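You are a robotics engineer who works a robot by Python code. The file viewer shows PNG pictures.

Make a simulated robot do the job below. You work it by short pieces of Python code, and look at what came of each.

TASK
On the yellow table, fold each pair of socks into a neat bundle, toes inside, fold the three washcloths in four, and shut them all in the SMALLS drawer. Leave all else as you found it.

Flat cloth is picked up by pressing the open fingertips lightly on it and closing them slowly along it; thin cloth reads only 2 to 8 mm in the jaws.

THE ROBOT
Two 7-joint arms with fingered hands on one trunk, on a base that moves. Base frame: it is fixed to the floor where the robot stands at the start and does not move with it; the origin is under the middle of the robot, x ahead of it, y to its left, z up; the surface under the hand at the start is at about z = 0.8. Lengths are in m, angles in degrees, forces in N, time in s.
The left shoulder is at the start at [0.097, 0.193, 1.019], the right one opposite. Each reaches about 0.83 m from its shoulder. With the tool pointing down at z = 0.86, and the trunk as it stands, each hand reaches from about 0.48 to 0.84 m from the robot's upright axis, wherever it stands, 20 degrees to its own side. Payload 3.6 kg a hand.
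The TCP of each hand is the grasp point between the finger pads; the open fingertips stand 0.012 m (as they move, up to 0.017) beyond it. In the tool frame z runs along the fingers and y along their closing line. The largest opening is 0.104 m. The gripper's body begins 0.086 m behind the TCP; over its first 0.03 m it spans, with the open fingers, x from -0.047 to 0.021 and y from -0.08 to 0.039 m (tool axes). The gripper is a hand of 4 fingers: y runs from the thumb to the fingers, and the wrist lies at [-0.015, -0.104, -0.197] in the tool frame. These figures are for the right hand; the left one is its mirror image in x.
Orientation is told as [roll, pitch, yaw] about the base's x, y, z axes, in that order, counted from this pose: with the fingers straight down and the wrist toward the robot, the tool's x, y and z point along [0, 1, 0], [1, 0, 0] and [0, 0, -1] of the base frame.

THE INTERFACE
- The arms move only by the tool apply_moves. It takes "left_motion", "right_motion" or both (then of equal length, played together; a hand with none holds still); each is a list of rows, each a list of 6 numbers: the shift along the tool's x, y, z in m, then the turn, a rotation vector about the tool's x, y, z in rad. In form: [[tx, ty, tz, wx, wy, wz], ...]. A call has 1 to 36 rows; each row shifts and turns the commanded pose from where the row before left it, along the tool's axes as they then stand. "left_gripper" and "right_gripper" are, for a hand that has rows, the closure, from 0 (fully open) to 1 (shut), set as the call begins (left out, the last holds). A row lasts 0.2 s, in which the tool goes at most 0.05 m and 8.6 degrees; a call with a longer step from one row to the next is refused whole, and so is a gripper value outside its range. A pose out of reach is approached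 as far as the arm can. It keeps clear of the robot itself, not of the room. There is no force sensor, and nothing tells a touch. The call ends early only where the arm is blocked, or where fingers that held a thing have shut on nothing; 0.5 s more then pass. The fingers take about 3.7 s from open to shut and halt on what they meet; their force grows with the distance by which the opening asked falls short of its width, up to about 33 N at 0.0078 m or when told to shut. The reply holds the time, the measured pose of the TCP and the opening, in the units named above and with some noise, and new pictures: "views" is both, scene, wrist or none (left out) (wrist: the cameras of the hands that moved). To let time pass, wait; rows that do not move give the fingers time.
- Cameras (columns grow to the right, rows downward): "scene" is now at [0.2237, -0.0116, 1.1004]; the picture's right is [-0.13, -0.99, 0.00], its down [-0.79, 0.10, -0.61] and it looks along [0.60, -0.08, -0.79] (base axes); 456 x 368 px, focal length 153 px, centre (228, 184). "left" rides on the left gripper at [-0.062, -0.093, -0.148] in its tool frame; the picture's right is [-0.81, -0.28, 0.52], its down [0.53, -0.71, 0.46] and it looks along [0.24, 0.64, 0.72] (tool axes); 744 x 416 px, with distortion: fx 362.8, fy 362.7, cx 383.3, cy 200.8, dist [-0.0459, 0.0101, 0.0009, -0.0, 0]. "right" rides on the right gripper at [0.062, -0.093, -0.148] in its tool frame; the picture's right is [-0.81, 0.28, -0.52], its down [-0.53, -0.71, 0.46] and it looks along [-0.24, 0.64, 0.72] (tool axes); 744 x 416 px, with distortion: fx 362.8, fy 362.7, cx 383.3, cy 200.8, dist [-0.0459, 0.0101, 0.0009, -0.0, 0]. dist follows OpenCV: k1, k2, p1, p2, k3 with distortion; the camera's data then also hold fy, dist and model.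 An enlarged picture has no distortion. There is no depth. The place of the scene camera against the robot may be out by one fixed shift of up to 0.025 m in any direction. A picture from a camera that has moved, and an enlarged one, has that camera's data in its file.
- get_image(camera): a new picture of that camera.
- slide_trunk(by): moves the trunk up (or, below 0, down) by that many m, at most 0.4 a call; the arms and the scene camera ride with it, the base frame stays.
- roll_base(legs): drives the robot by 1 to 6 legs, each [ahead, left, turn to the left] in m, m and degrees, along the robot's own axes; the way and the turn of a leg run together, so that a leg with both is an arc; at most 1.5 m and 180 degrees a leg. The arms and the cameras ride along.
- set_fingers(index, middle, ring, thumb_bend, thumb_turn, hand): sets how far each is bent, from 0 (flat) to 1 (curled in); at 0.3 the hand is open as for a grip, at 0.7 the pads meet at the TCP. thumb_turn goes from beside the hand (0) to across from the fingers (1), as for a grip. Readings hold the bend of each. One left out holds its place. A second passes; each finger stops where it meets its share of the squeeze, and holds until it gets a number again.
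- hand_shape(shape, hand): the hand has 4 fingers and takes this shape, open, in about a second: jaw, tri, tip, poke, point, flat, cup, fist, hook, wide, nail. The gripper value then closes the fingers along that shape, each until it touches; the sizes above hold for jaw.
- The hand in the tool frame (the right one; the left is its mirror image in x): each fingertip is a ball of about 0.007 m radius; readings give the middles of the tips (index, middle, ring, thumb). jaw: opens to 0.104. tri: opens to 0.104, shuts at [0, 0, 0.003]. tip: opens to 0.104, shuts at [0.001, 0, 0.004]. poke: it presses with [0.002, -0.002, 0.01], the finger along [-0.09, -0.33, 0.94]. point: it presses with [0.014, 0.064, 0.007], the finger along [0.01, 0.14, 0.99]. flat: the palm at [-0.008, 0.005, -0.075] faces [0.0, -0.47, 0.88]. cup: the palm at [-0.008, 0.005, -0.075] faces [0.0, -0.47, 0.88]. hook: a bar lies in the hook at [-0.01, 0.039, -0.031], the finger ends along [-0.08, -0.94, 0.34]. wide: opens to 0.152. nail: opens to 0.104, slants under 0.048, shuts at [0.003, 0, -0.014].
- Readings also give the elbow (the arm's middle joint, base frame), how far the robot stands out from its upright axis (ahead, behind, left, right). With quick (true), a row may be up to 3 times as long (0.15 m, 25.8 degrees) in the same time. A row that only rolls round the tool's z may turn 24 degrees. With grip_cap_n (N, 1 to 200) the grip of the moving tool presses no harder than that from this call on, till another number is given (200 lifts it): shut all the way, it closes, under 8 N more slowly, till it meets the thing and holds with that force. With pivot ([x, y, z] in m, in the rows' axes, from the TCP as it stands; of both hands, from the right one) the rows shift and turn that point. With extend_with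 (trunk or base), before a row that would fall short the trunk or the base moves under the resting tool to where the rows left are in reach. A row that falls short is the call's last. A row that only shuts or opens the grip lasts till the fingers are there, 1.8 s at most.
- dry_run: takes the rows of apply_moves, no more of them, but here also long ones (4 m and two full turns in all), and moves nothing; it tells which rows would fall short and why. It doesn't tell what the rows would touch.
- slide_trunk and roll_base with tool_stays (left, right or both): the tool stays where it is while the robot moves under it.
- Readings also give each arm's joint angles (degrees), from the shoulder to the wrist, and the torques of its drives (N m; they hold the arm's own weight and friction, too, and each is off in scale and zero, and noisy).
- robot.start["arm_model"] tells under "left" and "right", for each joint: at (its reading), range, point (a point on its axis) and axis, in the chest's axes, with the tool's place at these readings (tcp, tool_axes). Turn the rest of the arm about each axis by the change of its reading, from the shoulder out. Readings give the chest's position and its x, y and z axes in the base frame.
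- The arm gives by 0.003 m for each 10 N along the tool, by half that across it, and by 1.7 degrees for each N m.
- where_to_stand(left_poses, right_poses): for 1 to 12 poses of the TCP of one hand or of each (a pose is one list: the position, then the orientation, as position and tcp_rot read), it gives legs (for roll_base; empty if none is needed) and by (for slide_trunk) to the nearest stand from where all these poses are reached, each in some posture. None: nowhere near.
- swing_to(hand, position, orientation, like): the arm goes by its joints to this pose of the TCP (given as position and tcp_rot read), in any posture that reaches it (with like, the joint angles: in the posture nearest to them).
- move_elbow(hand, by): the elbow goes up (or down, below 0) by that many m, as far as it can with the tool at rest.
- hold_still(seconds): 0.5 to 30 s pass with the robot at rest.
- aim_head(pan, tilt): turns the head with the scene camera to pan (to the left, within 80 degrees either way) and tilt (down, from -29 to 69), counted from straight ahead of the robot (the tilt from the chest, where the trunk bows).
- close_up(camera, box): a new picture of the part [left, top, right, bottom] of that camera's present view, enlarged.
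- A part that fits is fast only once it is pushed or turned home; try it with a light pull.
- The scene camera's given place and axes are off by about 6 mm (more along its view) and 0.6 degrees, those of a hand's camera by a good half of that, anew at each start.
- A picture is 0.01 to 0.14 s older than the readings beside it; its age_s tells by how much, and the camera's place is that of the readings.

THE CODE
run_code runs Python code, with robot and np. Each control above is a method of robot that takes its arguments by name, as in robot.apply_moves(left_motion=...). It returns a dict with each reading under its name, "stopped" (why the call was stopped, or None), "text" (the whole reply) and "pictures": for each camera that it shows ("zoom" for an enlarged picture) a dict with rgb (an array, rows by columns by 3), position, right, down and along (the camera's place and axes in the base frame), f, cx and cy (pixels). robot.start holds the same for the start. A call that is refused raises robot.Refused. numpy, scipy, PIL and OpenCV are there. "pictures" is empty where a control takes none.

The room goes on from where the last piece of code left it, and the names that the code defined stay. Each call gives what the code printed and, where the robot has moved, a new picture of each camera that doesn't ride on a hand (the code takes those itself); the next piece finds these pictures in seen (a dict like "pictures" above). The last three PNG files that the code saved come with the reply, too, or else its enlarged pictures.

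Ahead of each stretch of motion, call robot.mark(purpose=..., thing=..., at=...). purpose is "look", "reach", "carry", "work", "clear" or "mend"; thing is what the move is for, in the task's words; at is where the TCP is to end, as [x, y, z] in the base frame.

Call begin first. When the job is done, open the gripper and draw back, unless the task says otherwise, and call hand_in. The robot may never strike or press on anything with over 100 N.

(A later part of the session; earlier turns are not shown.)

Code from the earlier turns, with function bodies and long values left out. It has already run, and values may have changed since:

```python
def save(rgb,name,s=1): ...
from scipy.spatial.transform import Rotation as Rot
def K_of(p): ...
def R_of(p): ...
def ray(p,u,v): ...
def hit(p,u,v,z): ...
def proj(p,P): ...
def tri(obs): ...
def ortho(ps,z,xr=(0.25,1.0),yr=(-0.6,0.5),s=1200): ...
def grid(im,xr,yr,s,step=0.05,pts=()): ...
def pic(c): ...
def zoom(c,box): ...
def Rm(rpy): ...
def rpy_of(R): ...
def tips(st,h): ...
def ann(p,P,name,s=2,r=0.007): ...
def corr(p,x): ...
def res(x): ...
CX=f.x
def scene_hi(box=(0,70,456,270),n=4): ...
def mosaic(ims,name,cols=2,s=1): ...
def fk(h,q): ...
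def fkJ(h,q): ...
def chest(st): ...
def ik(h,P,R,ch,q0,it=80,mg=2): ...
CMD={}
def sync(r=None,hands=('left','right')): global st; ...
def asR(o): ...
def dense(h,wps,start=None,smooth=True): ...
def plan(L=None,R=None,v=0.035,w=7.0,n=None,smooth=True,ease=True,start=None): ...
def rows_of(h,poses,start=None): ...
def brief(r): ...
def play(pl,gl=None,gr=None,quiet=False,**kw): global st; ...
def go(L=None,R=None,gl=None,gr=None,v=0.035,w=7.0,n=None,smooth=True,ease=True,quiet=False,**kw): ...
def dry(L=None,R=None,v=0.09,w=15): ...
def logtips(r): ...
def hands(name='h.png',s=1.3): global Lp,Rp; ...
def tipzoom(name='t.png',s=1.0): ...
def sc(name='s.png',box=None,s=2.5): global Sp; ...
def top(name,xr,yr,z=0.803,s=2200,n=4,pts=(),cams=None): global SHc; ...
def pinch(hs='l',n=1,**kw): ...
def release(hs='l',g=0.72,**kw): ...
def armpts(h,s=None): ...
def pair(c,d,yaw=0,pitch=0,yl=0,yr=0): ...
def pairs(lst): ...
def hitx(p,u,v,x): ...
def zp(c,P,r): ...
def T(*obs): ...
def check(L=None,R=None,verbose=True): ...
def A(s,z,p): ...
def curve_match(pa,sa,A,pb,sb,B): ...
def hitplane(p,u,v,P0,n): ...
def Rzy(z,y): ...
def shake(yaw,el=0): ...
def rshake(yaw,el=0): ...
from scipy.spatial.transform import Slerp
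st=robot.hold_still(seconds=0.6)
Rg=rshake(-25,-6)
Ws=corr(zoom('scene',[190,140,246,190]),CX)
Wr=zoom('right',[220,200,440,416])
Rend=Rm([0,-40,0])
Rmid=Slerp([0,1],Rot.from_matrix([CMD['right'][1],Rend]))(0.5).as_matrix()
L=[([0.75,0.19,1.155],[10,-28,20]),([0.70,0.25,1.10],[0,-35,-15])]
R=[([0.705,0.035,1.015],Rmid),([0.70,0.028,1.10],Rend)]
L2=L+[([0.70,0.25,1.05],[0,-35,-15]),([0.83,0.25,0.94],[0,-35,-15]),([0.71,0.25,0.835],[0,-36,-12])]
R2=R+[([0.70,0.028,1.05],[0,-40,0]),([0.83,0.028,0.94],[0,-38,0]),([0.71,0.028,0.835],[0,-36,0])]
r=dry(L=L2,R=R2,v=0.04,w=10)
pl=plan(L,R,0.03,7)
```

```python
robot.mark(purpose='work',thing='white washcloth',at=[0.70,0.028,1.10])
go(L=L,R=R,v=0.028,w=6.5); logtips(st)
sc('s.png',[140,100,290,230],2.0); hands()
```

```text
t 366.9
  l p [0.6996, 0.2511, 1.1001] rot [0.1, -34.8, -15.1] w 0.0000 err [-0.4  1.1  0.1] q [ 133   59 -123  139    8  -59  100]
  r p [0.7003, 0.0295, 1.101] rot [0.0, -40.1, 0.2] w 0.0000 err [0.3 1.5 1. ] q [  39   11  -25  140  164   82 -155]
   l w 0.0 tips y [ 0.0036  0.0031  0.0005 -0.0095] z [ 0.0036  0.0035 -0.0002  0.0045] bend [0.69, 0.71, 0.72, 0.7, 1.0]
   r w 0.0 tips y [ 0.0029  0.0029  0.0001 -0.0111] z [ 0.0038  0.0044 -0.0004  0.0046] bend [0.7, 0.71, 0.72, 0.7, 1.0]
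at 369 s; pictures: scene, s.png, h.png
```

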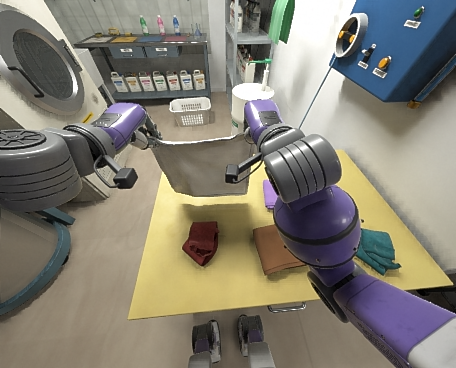

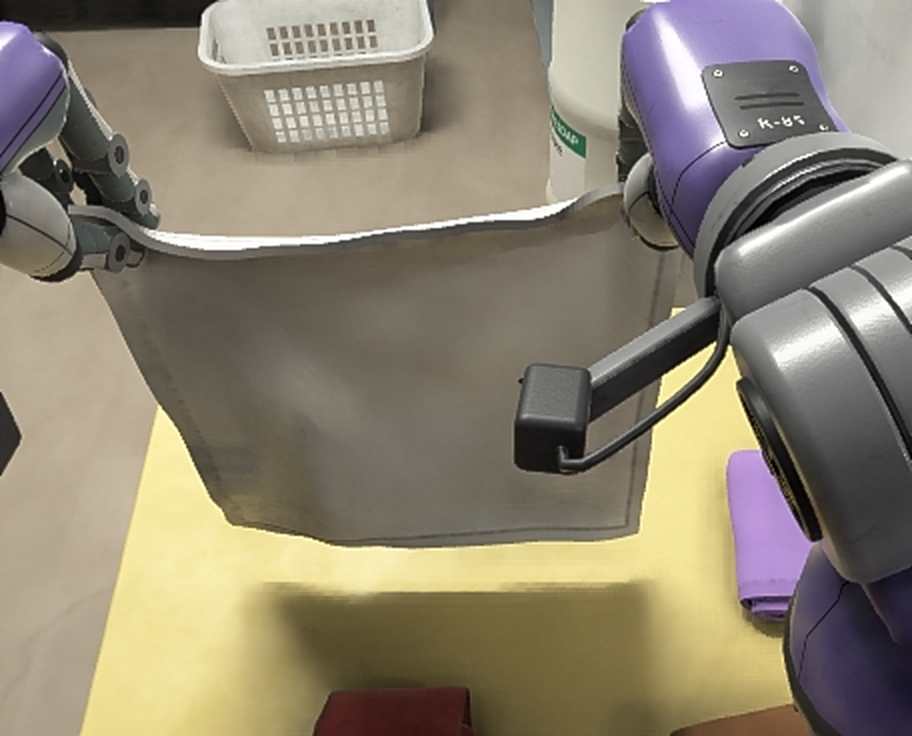

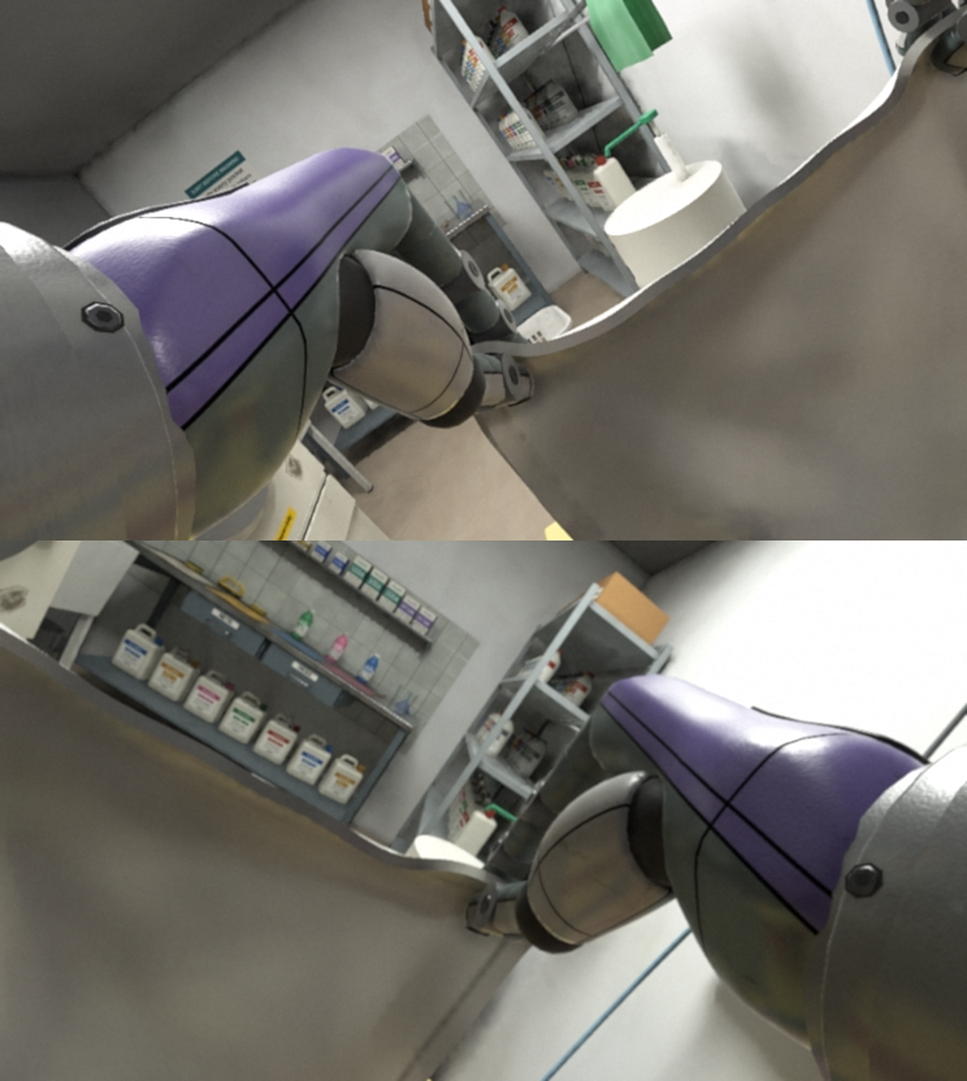

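```python
L=[([0.697,0.255,1.055],[0,-35,-14]),([0.762,0.255,0.995],[0,-35,-12]),([0.828,0.255,0.938],[0,-35,-10])]
R=[([0.697,0.026,1.055],[0,-40,0]),([0.762,0.026,0.995],[0,-38,0]),([0.828,0.026,0.938],[0,-36,0])]
r=dry(L=L,R=R,v=0.04,w=10)
if 'every row' in r['text']:
    robot.mark(purpose='work',thing='white washcloth',at=[0.828,0.026,0.938])
    go(L=L,R=R,v=0.022); logtips(st)
    sc('s.png',[140,110,290,230],2.0); hands()
```

```text
6 rows: every row is in reach
left fingertips at the last pose, as now bent (base frame): [[0.833, 0.252, 0.937], [0.835, 0.266, 0.937], [0.833, 0.283, 0.938], [0.824, 0.257, 0.93]]
right fingertips at the last pose, as now bent (base frame): [[0.833, 0.029, 0.938], [0.833, 0.016, 0.938], [0.828, -0.001, 0.939], [0.822, 0.027, 0.93]]
t 371.7
  l p [0.8282, 0.2562, 0.9385] rot [-0.1, -34.9, -10.1] w 0.0000 err [0.2 1.2 0.5] q [ 105   40 -119   98  -14  -49  117]
  r p [0.8284, 0.0275, 0.9387] rot [0.2, -36.0, 0.0] w 0.0000 err [0.4 1.5 0.7] q [  42   14  -28   99  161   48 -139]
   l w 0.0 tips y [ 0.0036  0.0033  0.0005 -0.0095] z [ 0.0036  0.0043 -0.0002  0.0045] bend [0.69, 0.71, 0.72, 0.7, 1.0]
   r w 0.0 tips y [ 0.0019  0.0029  0.0001 -0.0101] z [ 0.0044  0.0044 -0.0004  0.0042] bend [0.7, 0.71, 0.72, 0.7, 1.0]
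at 372 s; pictures: scene, s.png, h.png
```

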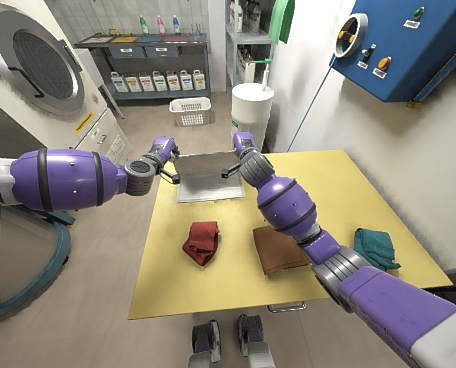

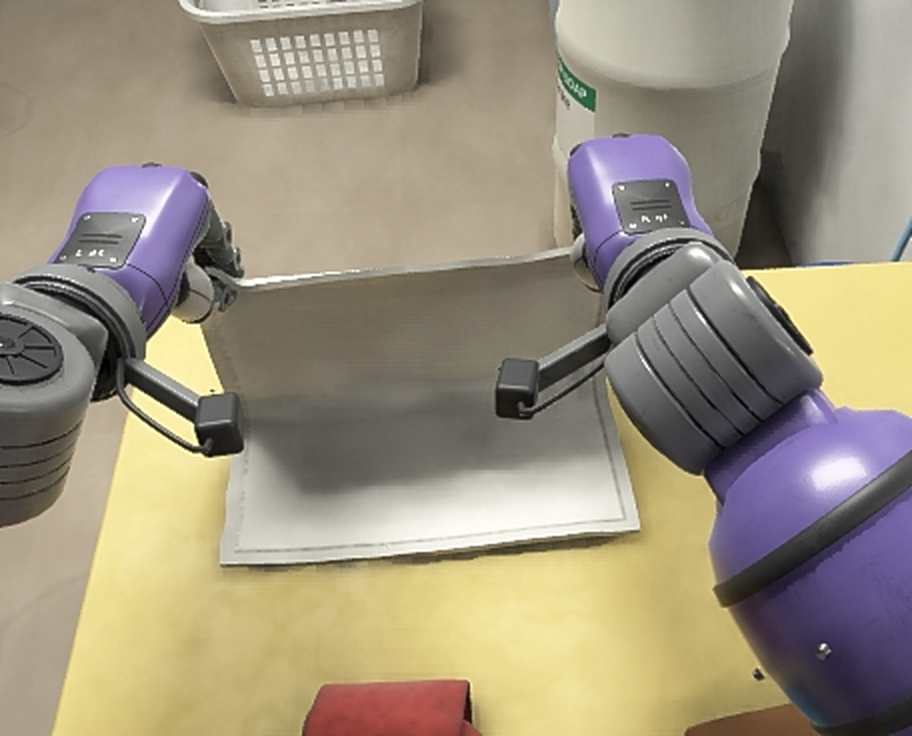

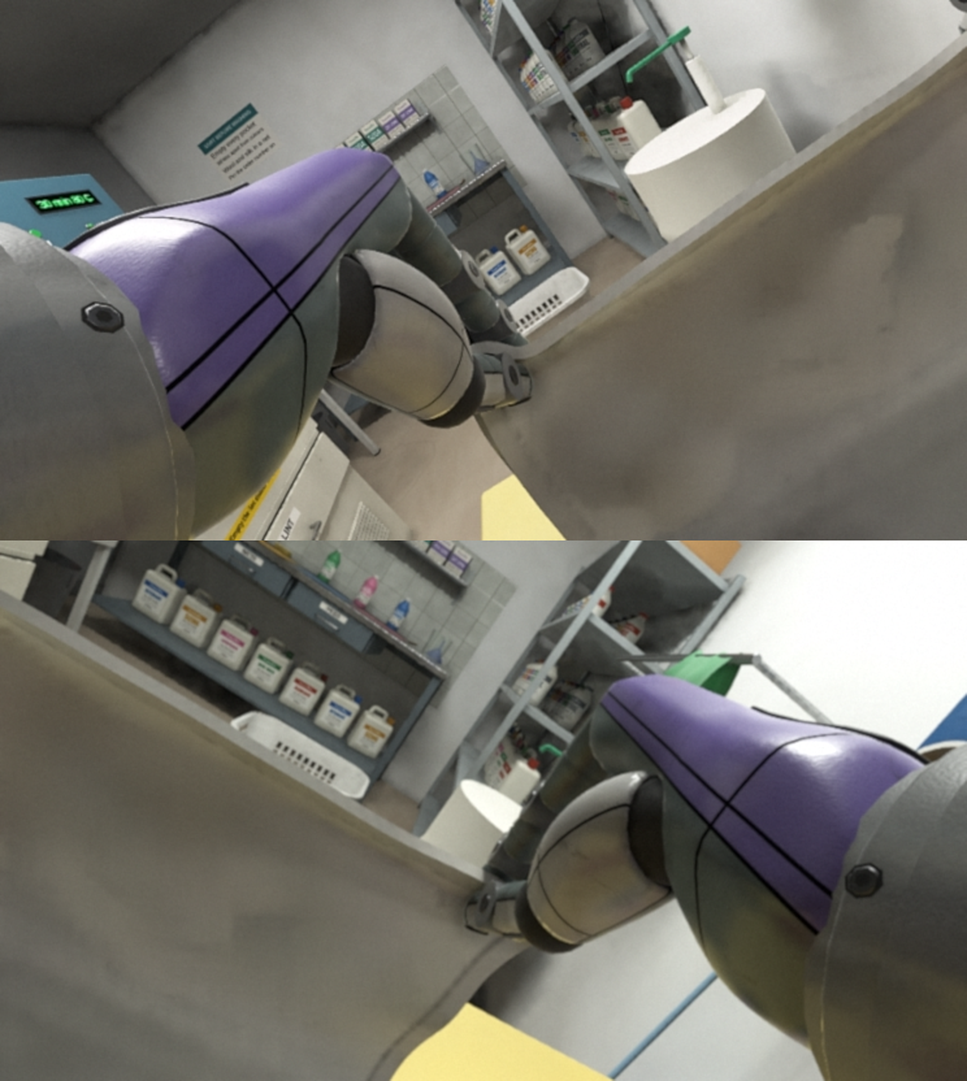

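```python
a=hit(Sp,220/2,564/2,0.803)+[0.005,0.002,0]; b=hit(Sp,640/2,531/2,0.803)+[0.005,0.002,0]; print(a.round(3),b.round(3),np.linalg.norm(a-b))
yc=(a[1]+b[1])/2-0.001
xl=a[0]+0.02; xr=b[0]+0.02
yl=yc+0.1135; yr=yc-0.1135
L=[([0.80,yl,0.918],[0,-35,-10]),([xl+0.035,yl,0.878],[0,-36,-8]),([xl,yl,0.832],[0,-37,-6])]
R=[([0.80,yr,0.918],[0,-36,0]),([xr+0.035,yr,0.878],[0,-36,0]),([xr,yr,0.832],[0,-37,0])]
print(L[-1],R[-1])
r=dry(L=L,R=R,v=0.04,w=10)
if 'every row' in r['text'] and abs(yc-0.14)<0.015:
    robot.mark(purpose='work',thing='white washcloth',at=[xr,yr,0.832])
    go(L=L,R=R,v=0.022); logtips(st)
    sc('s.png',[150,140,280,230],2.0); hands()
```

```text
[0.706 0.287 0.803] [0.697 0.011 0.803] 0.27666862101825695
([np.float64(0.7256454172136474), np.float64(0.26145179554817205), 0.832], [0, -37, -6]) ([np.float64(0.7171165712929007), np.float64(0.03445179554817203), 0.832], [0, -37, 0])
4 rows: every row is in reach
left fingertips at the last pose, as now bent (base frame): [[0.732, 0.259, 0.832], [0.733, 0.273, 0.832], [0.729, 0.29, 0.832], [0.722, 0.264, 0.824]]
right fingertips at the last pose, as now bent (base frame): [[0.722, 0.038, 0.831], [0.723, 0.025, 0.832], [0.718, 0.008, 0.833], [0.712, 0.037, 0.824]]
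t 374.6
  l p [0.7264, 0.2632, 0.8327] rot [0.4, -37.0, -6.1] w 0.0000 err [0.8 1.7 0.7] q [  86   40 -122  103  -33  -69  125]
  r p [0.7174, 0.036, 0.8334] rot [0.1, -37.1, 0.1] w 0.0000 err [0.3 1.5 1.4] q [  19   13  -28  104  136   36 -122]
   l w 0.0 tips y [ 0.0036  0.0033  0.0005 -0.0095] z [ 0.0036  0.0043 -0.0002  0.0045] bend [0.69, 0.71, 0.72, 0.7, 1.0]
   r w 0.0 tips y [ 0.0019  0.0029  0.0001 -0.0101] z [ 0.0044  0.0044 -0.0004  0.0042] bend [0.7, 0.71, 0.72, 0.7, 1.0]
at 375 s; pictures: scene, s.png, h.png
```

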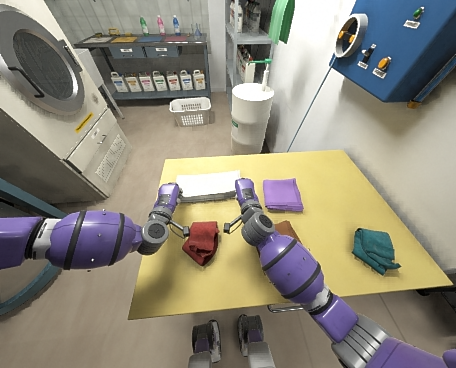

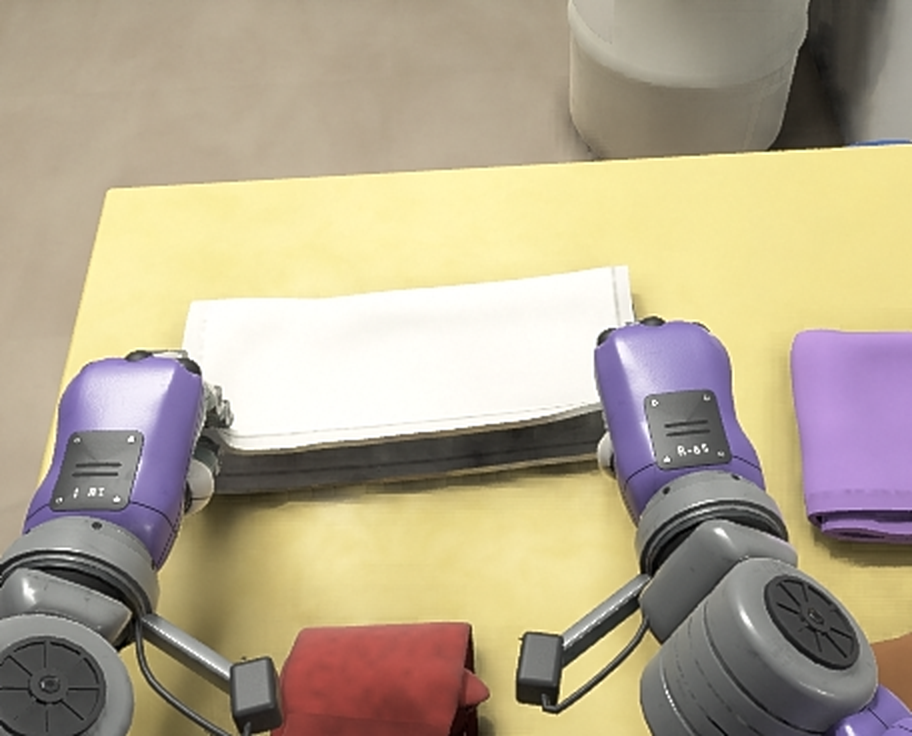

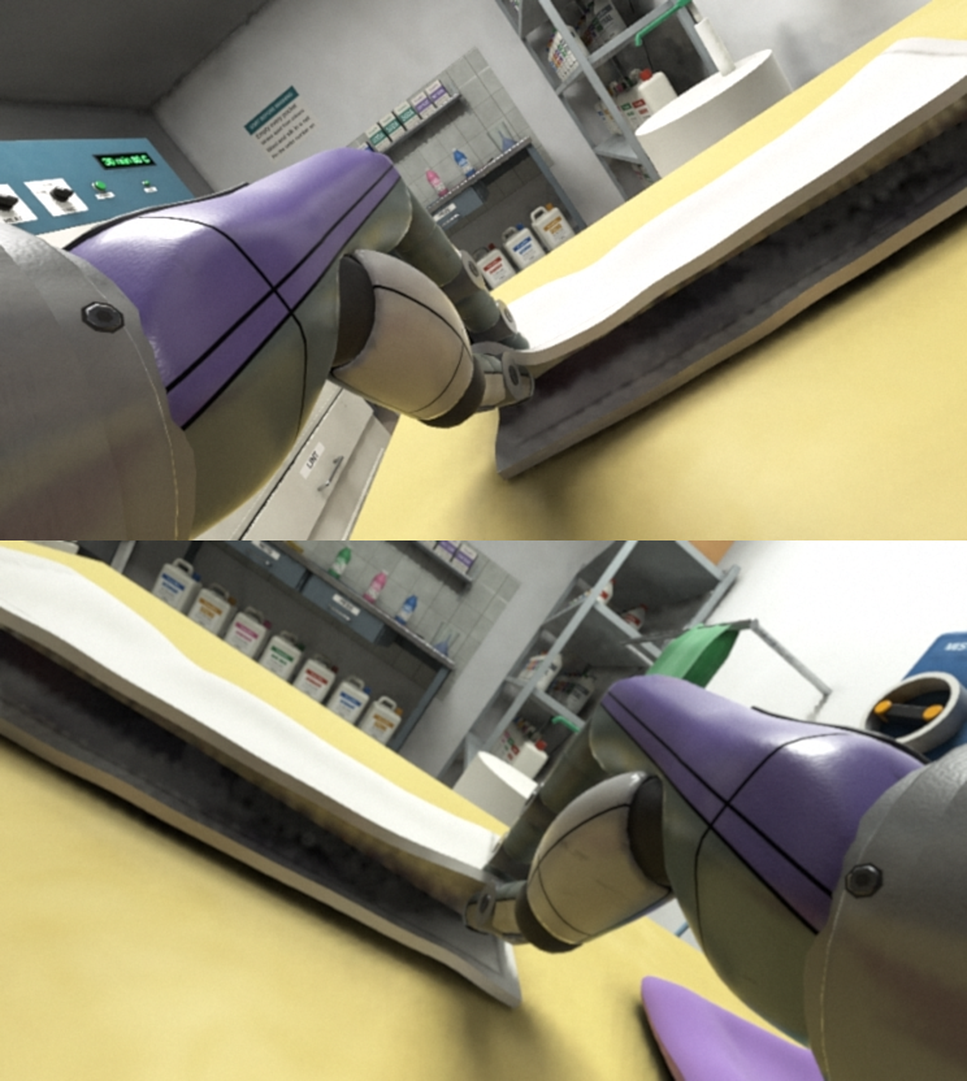

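```python
print('lowL',hit(Lp,502/1.3,479/1.3,0.800).round(3),'lowR',hit(Rp,520/1.3,(1009-540)/1.3,0.800).round(3))
for u,v in [(260,450),(400,436),(550,418)]: print('top hem',hit(Sp,u/2,v/2,0.83).round(3))
for u,v in [(260,492),(400,480),(550,461)]: print('low hem',hit(Sp,u/2,v/2,0.801).round(3))
for u,v in [(192,301),(400,290),(625,266)]: print('fold',hit(Sp,u/2,v/2,0.814).round(3))
```

```text
lowL [0.702 0.285 0.8  ] lowR [0.707 0.002 0.8  ]
top hem [0.704 0.237 0.83 ]
top hem [0.704 0.16  0.83 ]
top hem [0.705 0.076 0.83 ]
low hem [0.695 0.243 0.801]
low hem [0.693 0.164 0.801]
low hem [0.695 0.077 0.801]
fold [0.83  0.287 0.814]
fold [0.824 0.157 0.814]
fold [0.826 0.013 0.814]
at 375 s; pictures: none, as the robot has not moved
```

```python
robot.mark(purpose='clear',thing='white washcloth',at=[0.665,0.035,0.86])
go(L=[[xl-0.005,yl,0.83]],R=[[xr-0.003,yr,0.83]],n=1,quiet=True)
release('lr',0.68,quiet=True)
L=[([0.69,yl+0.004,0.838],[0,-37,-6]),([0.66,yl+0.03,0.875],[0,-30,-10])]
R=[([0.683,yr,0.838],[0,-37,0]),([0.66,yr+0.01,0.875],[0,-30,8])]
go(L=L,R=R,v=0.02)
sc('s.png',[150,140,280,230],2.0); hands()
R=[([0.70,0.13,0.90],[0,-12,55]),([0.755,0.25,0.865],[0,6,88]),([0.76,0.265,0.8125],[0,6,88])]
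r=dry(R=R,v=0.04,w=10); check(R=R)
```

```text
l w 0.0345 tips y [ 0.024   0.0234  0.0243 -0.0254] z [ 0.0043  0.0036 -0.0004  0.0027] bend [0.57, 0.57, 0.58, 0.57, 1.0]
   r w 0.0341 tips y [ 0.0237  0.0244  0.0234 -0.0252] z [0.004  0.0046 0.0002 0.0024] bend [0.57, 0.57, 0.58, 0.57, 1.0]
t 378.1
  l p [0.6607, 0.293, 0.8752] rot [-0.1, -30.0, -9.7] w 0.0347 err [0.7 1.5 0.2] q [  91   57 -122  124  -29  -64  115]
  r p [0.6598, 0.0456, 0.8755] rot [-0.3, -30.0, 8.0] w 0.0340 err [-0.2  1.1  0.5] q [  18   25  -34  123  156   51 -134]
11 rows: right hand would fall short: row 2, 3, 4, 11 (row 2: joint 5 at its end (1 is at the shoulder); short by 0.017 m and 9.0 degrees; the last pose is in reach with the trunk moved by -0.15 m; with extend_with the robot looks for a place from which the rows are in reach)
right fingertips at the last pose, as now bent (base frame): [[0.756, 0.29, 0.807], [0.773, 0.289, 0.807], [0.79, 0.289, 0.811], [0.76, 0.241, 0.813]]
right clear: wall 0.251 box 0.304 table 0.118 ikerr 0.0109 q [  93  -18 -132   13  155  -50  -75] elbow [0.51 0.07 1.12]
at 378 s; pictures: scene, s.png, h.png
```

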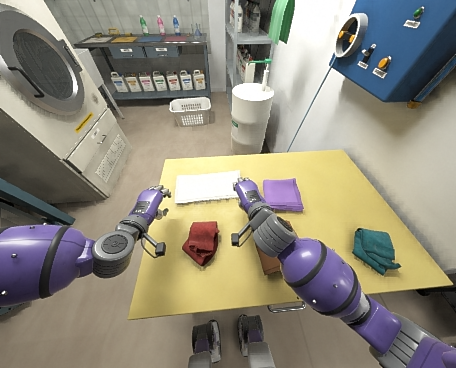

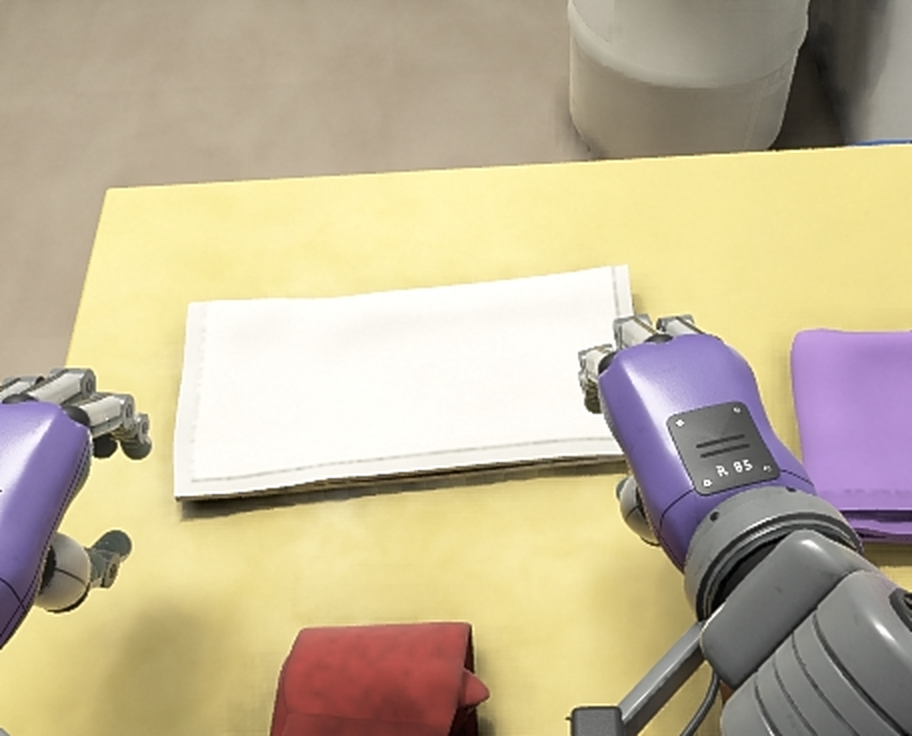

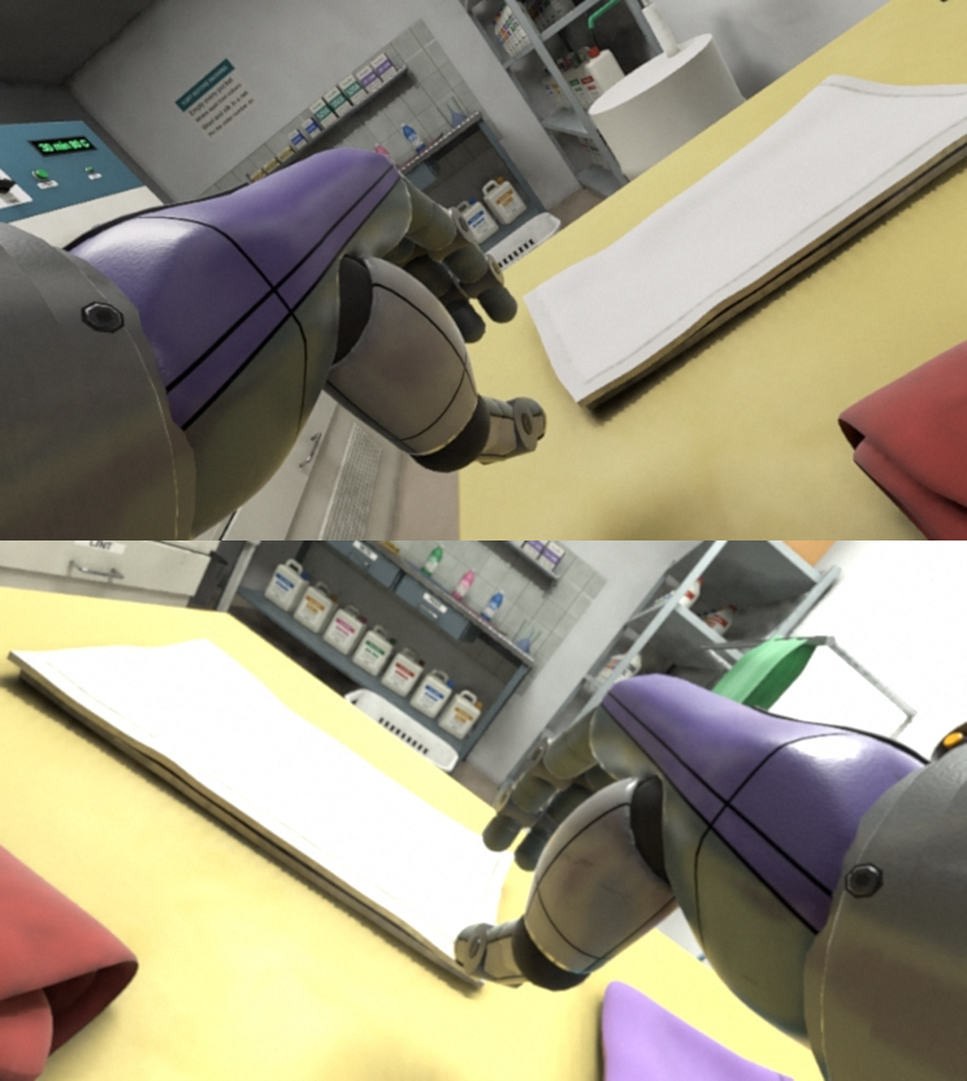

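```python
for n,u,v,z in [('upL',175,497,0.808),('foldL',189,303,0.812),('foldR',626,265,0.812)]: print(n,hit(Sp,u/2,v/2,z).round(3))
print('L',hit(Lp,582/1.3,402/1.3,0.808).round(3),hit(Lp,591/1.3,408/1.3,0.800).round(3),hit(Lp,524/1.3,298/1.3,0.812).round(3),'R',hit(Rp,478/1.3,(990-540)/1.3,0.80).round(3))
robot.mark(purpose='reach',thing='white washcloth',at=[0.66,0.046,0.875])
st=robot.slide_trunk(by=-0.07,tool_stays='both'); sync(st); brief(st); print(st['chest position'])
for mid in ([([0.68,0.07,0.90],[0,-32,45]),([0.72,0.15,0.90],[0,-20,75])],[([0.69,0.09,0.89],[-10,-32,45]),([0.72,0.16,0.895],[-5,-15,78])]):
    R=mid+[([0.755,0.25,0.865],[0,6,88]),([0.76,0.265,0.8125],[0,6,88])]
    r=dry(R=R,v=0.04,w=10)
```

```text
upL [0.693 0.288 0.808]
foldL [0.831 0.29  0.812]
foldR [0.828 0.011 0.812]
L [0.696 0.286 0.808] [0.698 0.285 0.8  ] [0.835 0.29  0.812] R [0.703 0.007 0.8  ]
t 379.9
  l p [0.6606, 0.2931, 0.8763] rot [0.0, -30.1, -9.9] w 0.0347 err [0. 0. 0.] q [ 106   65 -119  138  -20  -66  104]
  r p [0.6608, 0.0456, 0.8764] rot [-0.2, -30.1, 7.9] w 0.0340 err [0. 0. 0.] q [  28   25  -32  137  163   66 -142]
[0.2515, 0.1301, 1.172]
12 rows: right hand would fall short: row 1 (row 1: joint 5 at its end (1 is at the shoulder); short by 0.006 m and 4.0 degrees; another posture of the arm reaches the last pose; with extend_with the robot looks for a place from which the rows are in reach)
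right fingertips at the last pose, as now bent (base frame): [[0.754, 0.289, 0.806], [0.771, 0.289, 0.806], [0.788, 0.288, 0.81], [0.758, 0.24, 0.812]]
12 rows: every row is in reach
right fingertips at the last pose, as now bent (base frame): [[0.754, 0.289, 0.806], [0.771, 0.289, 0.806], [0.788, 0.288, 0.81], [0.758, 0.24, 0.812]]
at 380 s; pictures: scene
```

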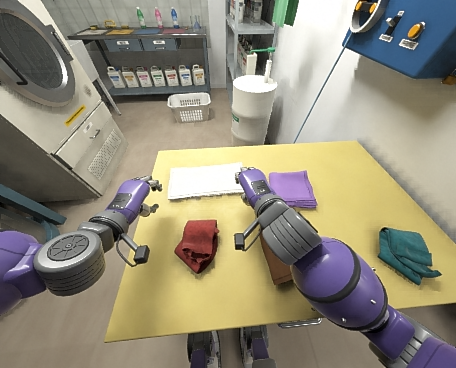

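```python
R=[([0.69,0.09,0.89],[-10,-32,45]),([0.72,0.16,0.895],[-5,-15,78]),([0.75,0.255,0.86],[0,6,89])]
L=[([0.65,0.33,0.90],[0,-25,-15]),([0.65,0.39,0.93],[0,-15,-25]),([0.66,0.42,0.94],[0,-10,-30])]
r=dry(L=L,R=R,v=0.035,w=7)
if 'every row' in r['text']:
    robot.mark(purpose='reach',thing='white washcloth',at=[0.752,0.269,0.8125])
    go(L=L,R=R,v=0.035,w=7,gr=0.6,gl=0.55,quiet=True)
    go(R=[([0.752,0.268,0.835],[0,6,90]),([0.752,0.269,0.8125],[0,6,90])],v=0.014)
    print(tips(st,'right').round(3))
    mosaic([zp('left',[0.755,0.28,0.81],0.07)['rgb'],zp('right',[0.755,0.275,0.81],0.07)['rgb']],'m.png',2,1.0)
```

```text
14 rows: every row is in reach
left fingertips at the last pose, as now bent (base frame): [[0.678, 0.402, 0.939], [0.687, 0.417, 0.939], [0.694, 0.431, 0.943], [0.639, 0.432, 0.932]]
right fingertips at the last pose, as now bent (base frame): [[0.743, 0.279, 0.853], [0.76, 0.279, 0.853], [0.777, 0.279, 0.857], [0.749, 0.23, 0.86]]
t 386.5
  l p [0.6604, 0.4192, 0.9388] rot [-0.1, -10.0, -29.9] w 0.0465 err [ 0.4 -0.8 -1.2] q [ 131   90 -112  123   80  -35    6]
  r p [0.7516, 0.2697, 0.8146] rot [0.2, 5.7, 89.9] w 0.0409 err [-0.4  0.7  2.1] q [ 109   -4 -105   47  118  -50  -50]
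[[0.746 0.297 0.808]
 [0.763 0.297 0.809]
 [0.78  0.298 0.812]
 [0.751 0.241 0.814]]
at 386 s; pictures: scene, m.png
```

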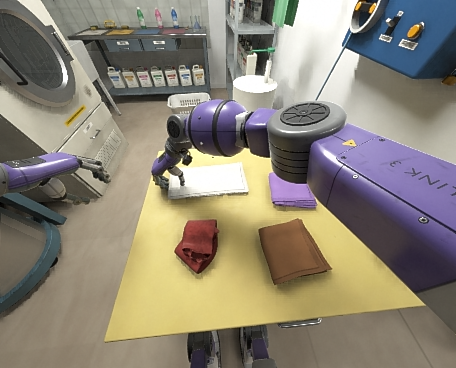

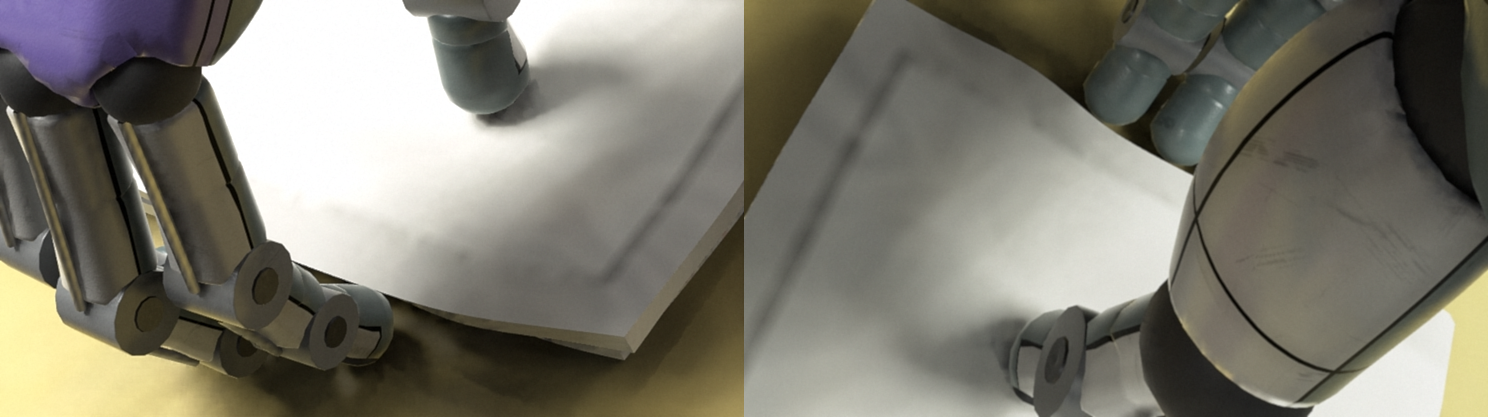

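```python
robot.mark(purpose='work',thing='white washcloth',at=[0.752,0.263,0.84])
pinch('r',grip_cap_n=14,quiet=True)
ax=np.array([0.0,-1.0]); P0=np.array([0.752,0.269])
def A(s,z,p): return (list(P0+ax*s)+[z],[0,p,90])
go(R=[A(0.008,0.84,5)],v=0.014,quiet=True); logtips(st)
mosaic([zp('left',[0.75,0.26,0.82],0.09)['rgb'],zp('right',[0.755,0.26,0.83],0.08)['rgb']],'m.png',2,1.0)
sc('s.png',[150,140,280,230],2.0)
```

```text
l w 0.0465 tips y [ 0.0299  0.0315  0.0313 -0.0306] z [ 0.0044  0.0034 -0.0002  0.0026] bend [0.52, 0.52, 0.52, 0.52, 1.0]
   r w 0.0 tips y [-0.001   0.0002  0.0013 -0.019 ] z [0.0032 0.004  0.0004 0.003 ] bend [0.71, 0.71, 0.71, 0.62, 1.0]
   l w 0.0465 tips y [ 0.0299  0.0315  0.0313 -0.0306] z [ 0.0044  0.0034 -0.0002  0.0026] bend [0.52, 0.52, 0.52, 0.52, 1.0]
   r w 0.0 tips y [-0.0022  0.0002 -0.0002 -0.0186] z [0.0024 0.004  0.0011 0.0032] bend [0.71, 0.72, 0.71, 0.62, 1.0]
at 390 s; pictures: scene, m.png, s.png
```

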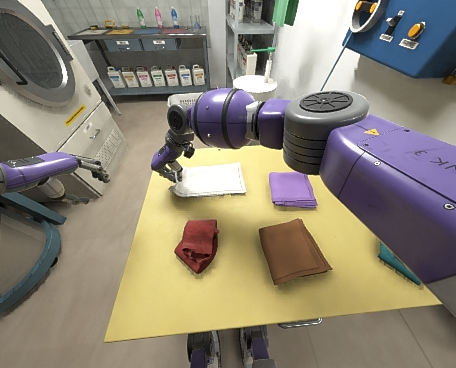

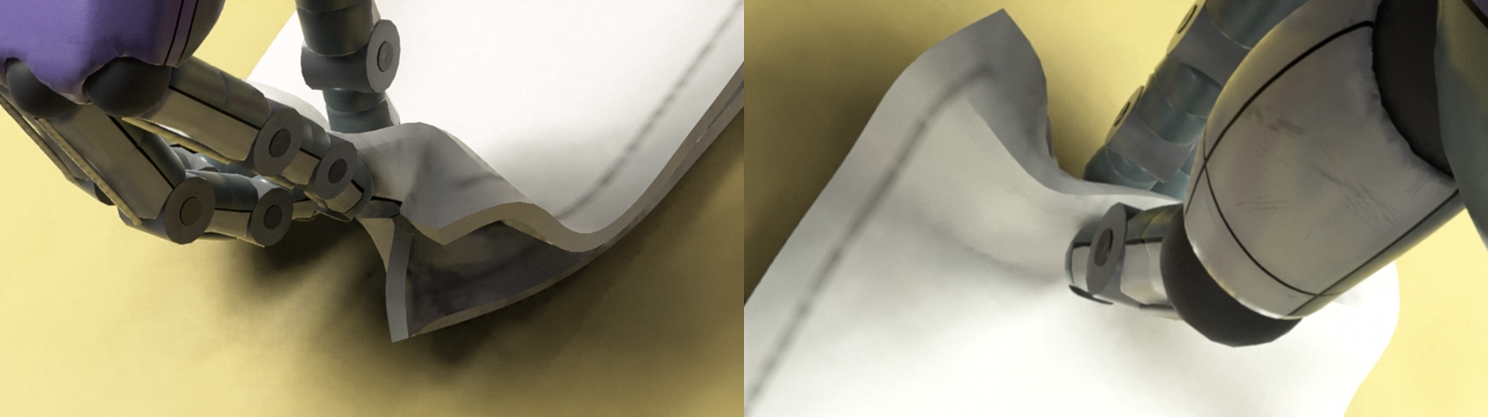

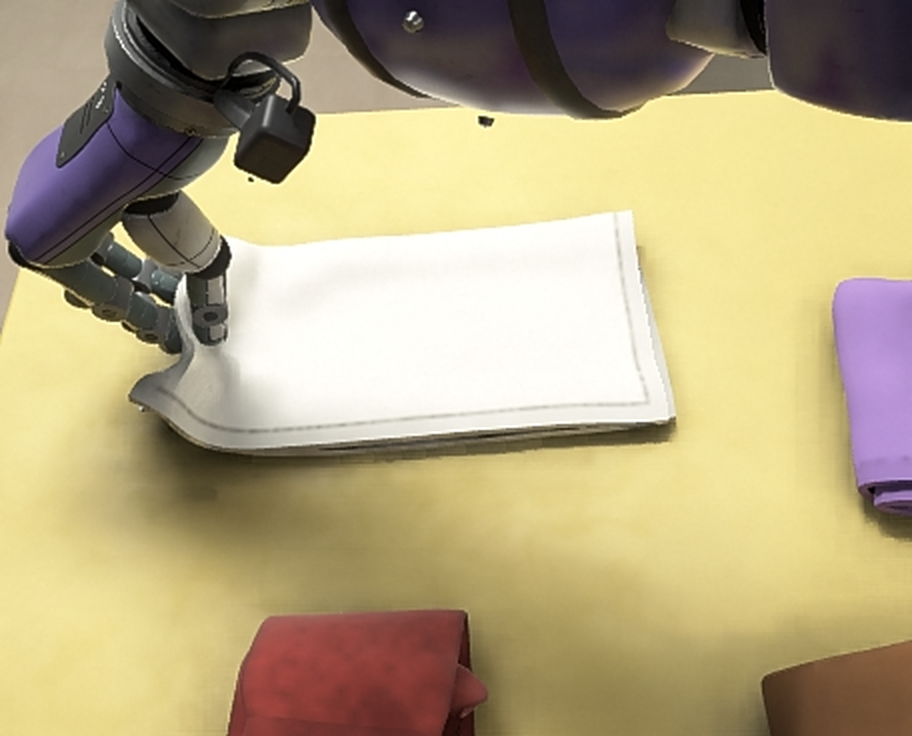

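```python
robot.mark(purpose='work',thing='white washcloth',at=[0.752,0.12,0.888])
R=[A(0.037,0.882,-4),A(0.095,0.905,-18),A(0.15,0.888,-29)]
r=dry(R=R+[A(0.215,0.845,-36)],v=0.03,w=7); check(R=R+[A(0.215,0.845,-36)])
go(R=R,v=0.024,w=6,quiet=True); logtips(st)
sc('s.png',[150,140,280,230],2.0); hands()
```

```text
9 rows: every row is in reach
right fingertips at the last pose, as now bent (base frame): [[0.749, 0.054, 0.842], [0.763, 0.057, 0.842], [0.78, 0.055, 0.844], [0.753, 0.042, 0.832]]
right clear: wall 0.289 box 0.245 table 0.073 ikerr 0.0002 q [ 85  36 -69  60 144 -66 -98] elbow [ 0.5  -0.22  1.02]
   l w 0.0465 tips y [ 0.0299  0.0315  0.0313 -0.0306] z [ 0.0044  0.0034 -0.0002  0.0026] bend [0.52, 0.52, 0.52, 0.52, 1.0]
   r w 0.0 tips y [-0.0022 -0.0005 -0.0002 -0.0187] z [0.0024 0.0046 0.0011 0.0028] bend [0.71, 0.71, 0.71, 0.63, 1.0]
at 393 s; pictures: scene, s.png, h.png
```

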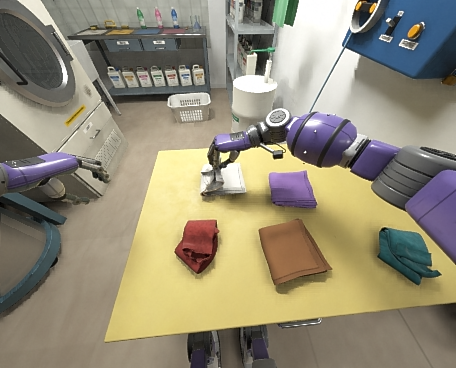

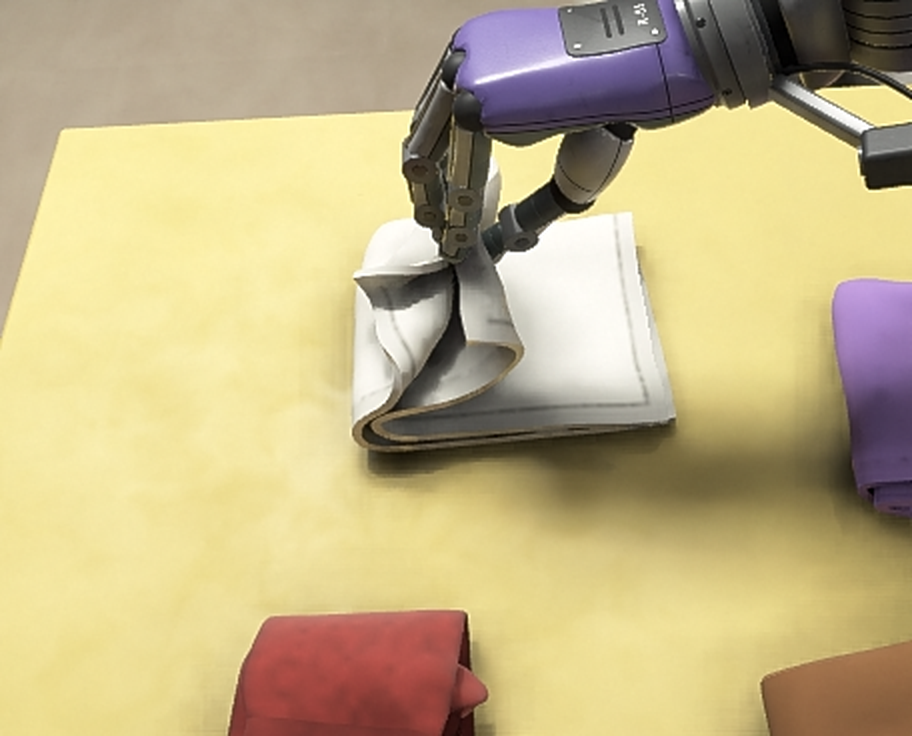

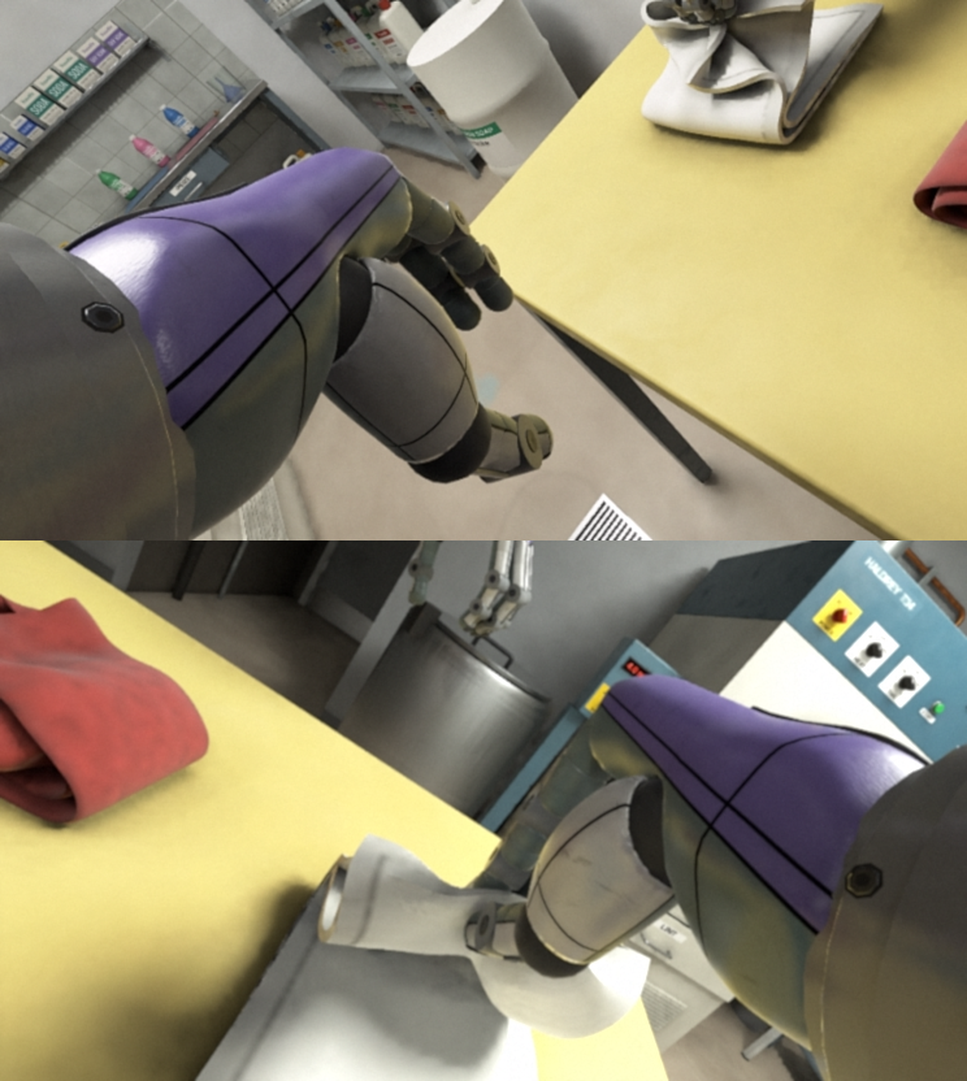

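```python
a=hit(Sp,672/2,418/2,0.808); b=hit(Sp,632/2,212/2,0.812); print(a.round(3),b.round(3), hit(Sp,353/2,430/2,0.815).round(3))
ye=(a[1]+b[1])/2+0.002+0.037
R=[([0.752,ye+0.025,0.866],[0,-33,90]),([0.752,ye,0.845],[0,-36,90])]
L=[([0.70,0.30,0.93],[0,-5,-22]),([0.745,0.21,0.885],[0,0,-15])]
r=dry(L=L,R=R,v=0.04,w=7)
robot.mark(purpose='work',thing='white washcloth',at=[0.752,ye,0.845])
go(L=L,R=R,v=0.04,w=6)
sc('s.png',[170,140,270,220],2.0); hands()
```

```text
[0.69  0.021 0.808] [0.829 0.018 0.812] [0.698 0.177 0.815]
6 rows: every row is in reach
left fingertips at the last pose, as now bent (base frame): [[0.773, 0.196, 0.88], [0.778, 0.212, 0.88], [0.782, 0.228, 0.884], [0.715, 0.218, 0.881]]
right fingertips at the last pose, as now bent (base frame): [[0.749, 0.058, 0.842], [0.763, 0.062, 0.841], [0.78, 0.059, 0.844], [0.754, 0.046, 0.832]]
t 395.0
  l p [0.7453, 0.2097, 0.8837] rot [0.3, 0.0, -15.3] w 0.0465 err [ 0.3 -0.3 -1.3] q [ 122   39 -109  109   50  -56   71]
  r p [0.7514, 0.0581, 0.8446] rot [-0.1, -35.9, 90.3] w 0.0000 err [-0.6  0.  -0.4] q [ 84  36 -67  60 142 -66 -97]
at 395 s; pictures: scene, s.png, h.png
```

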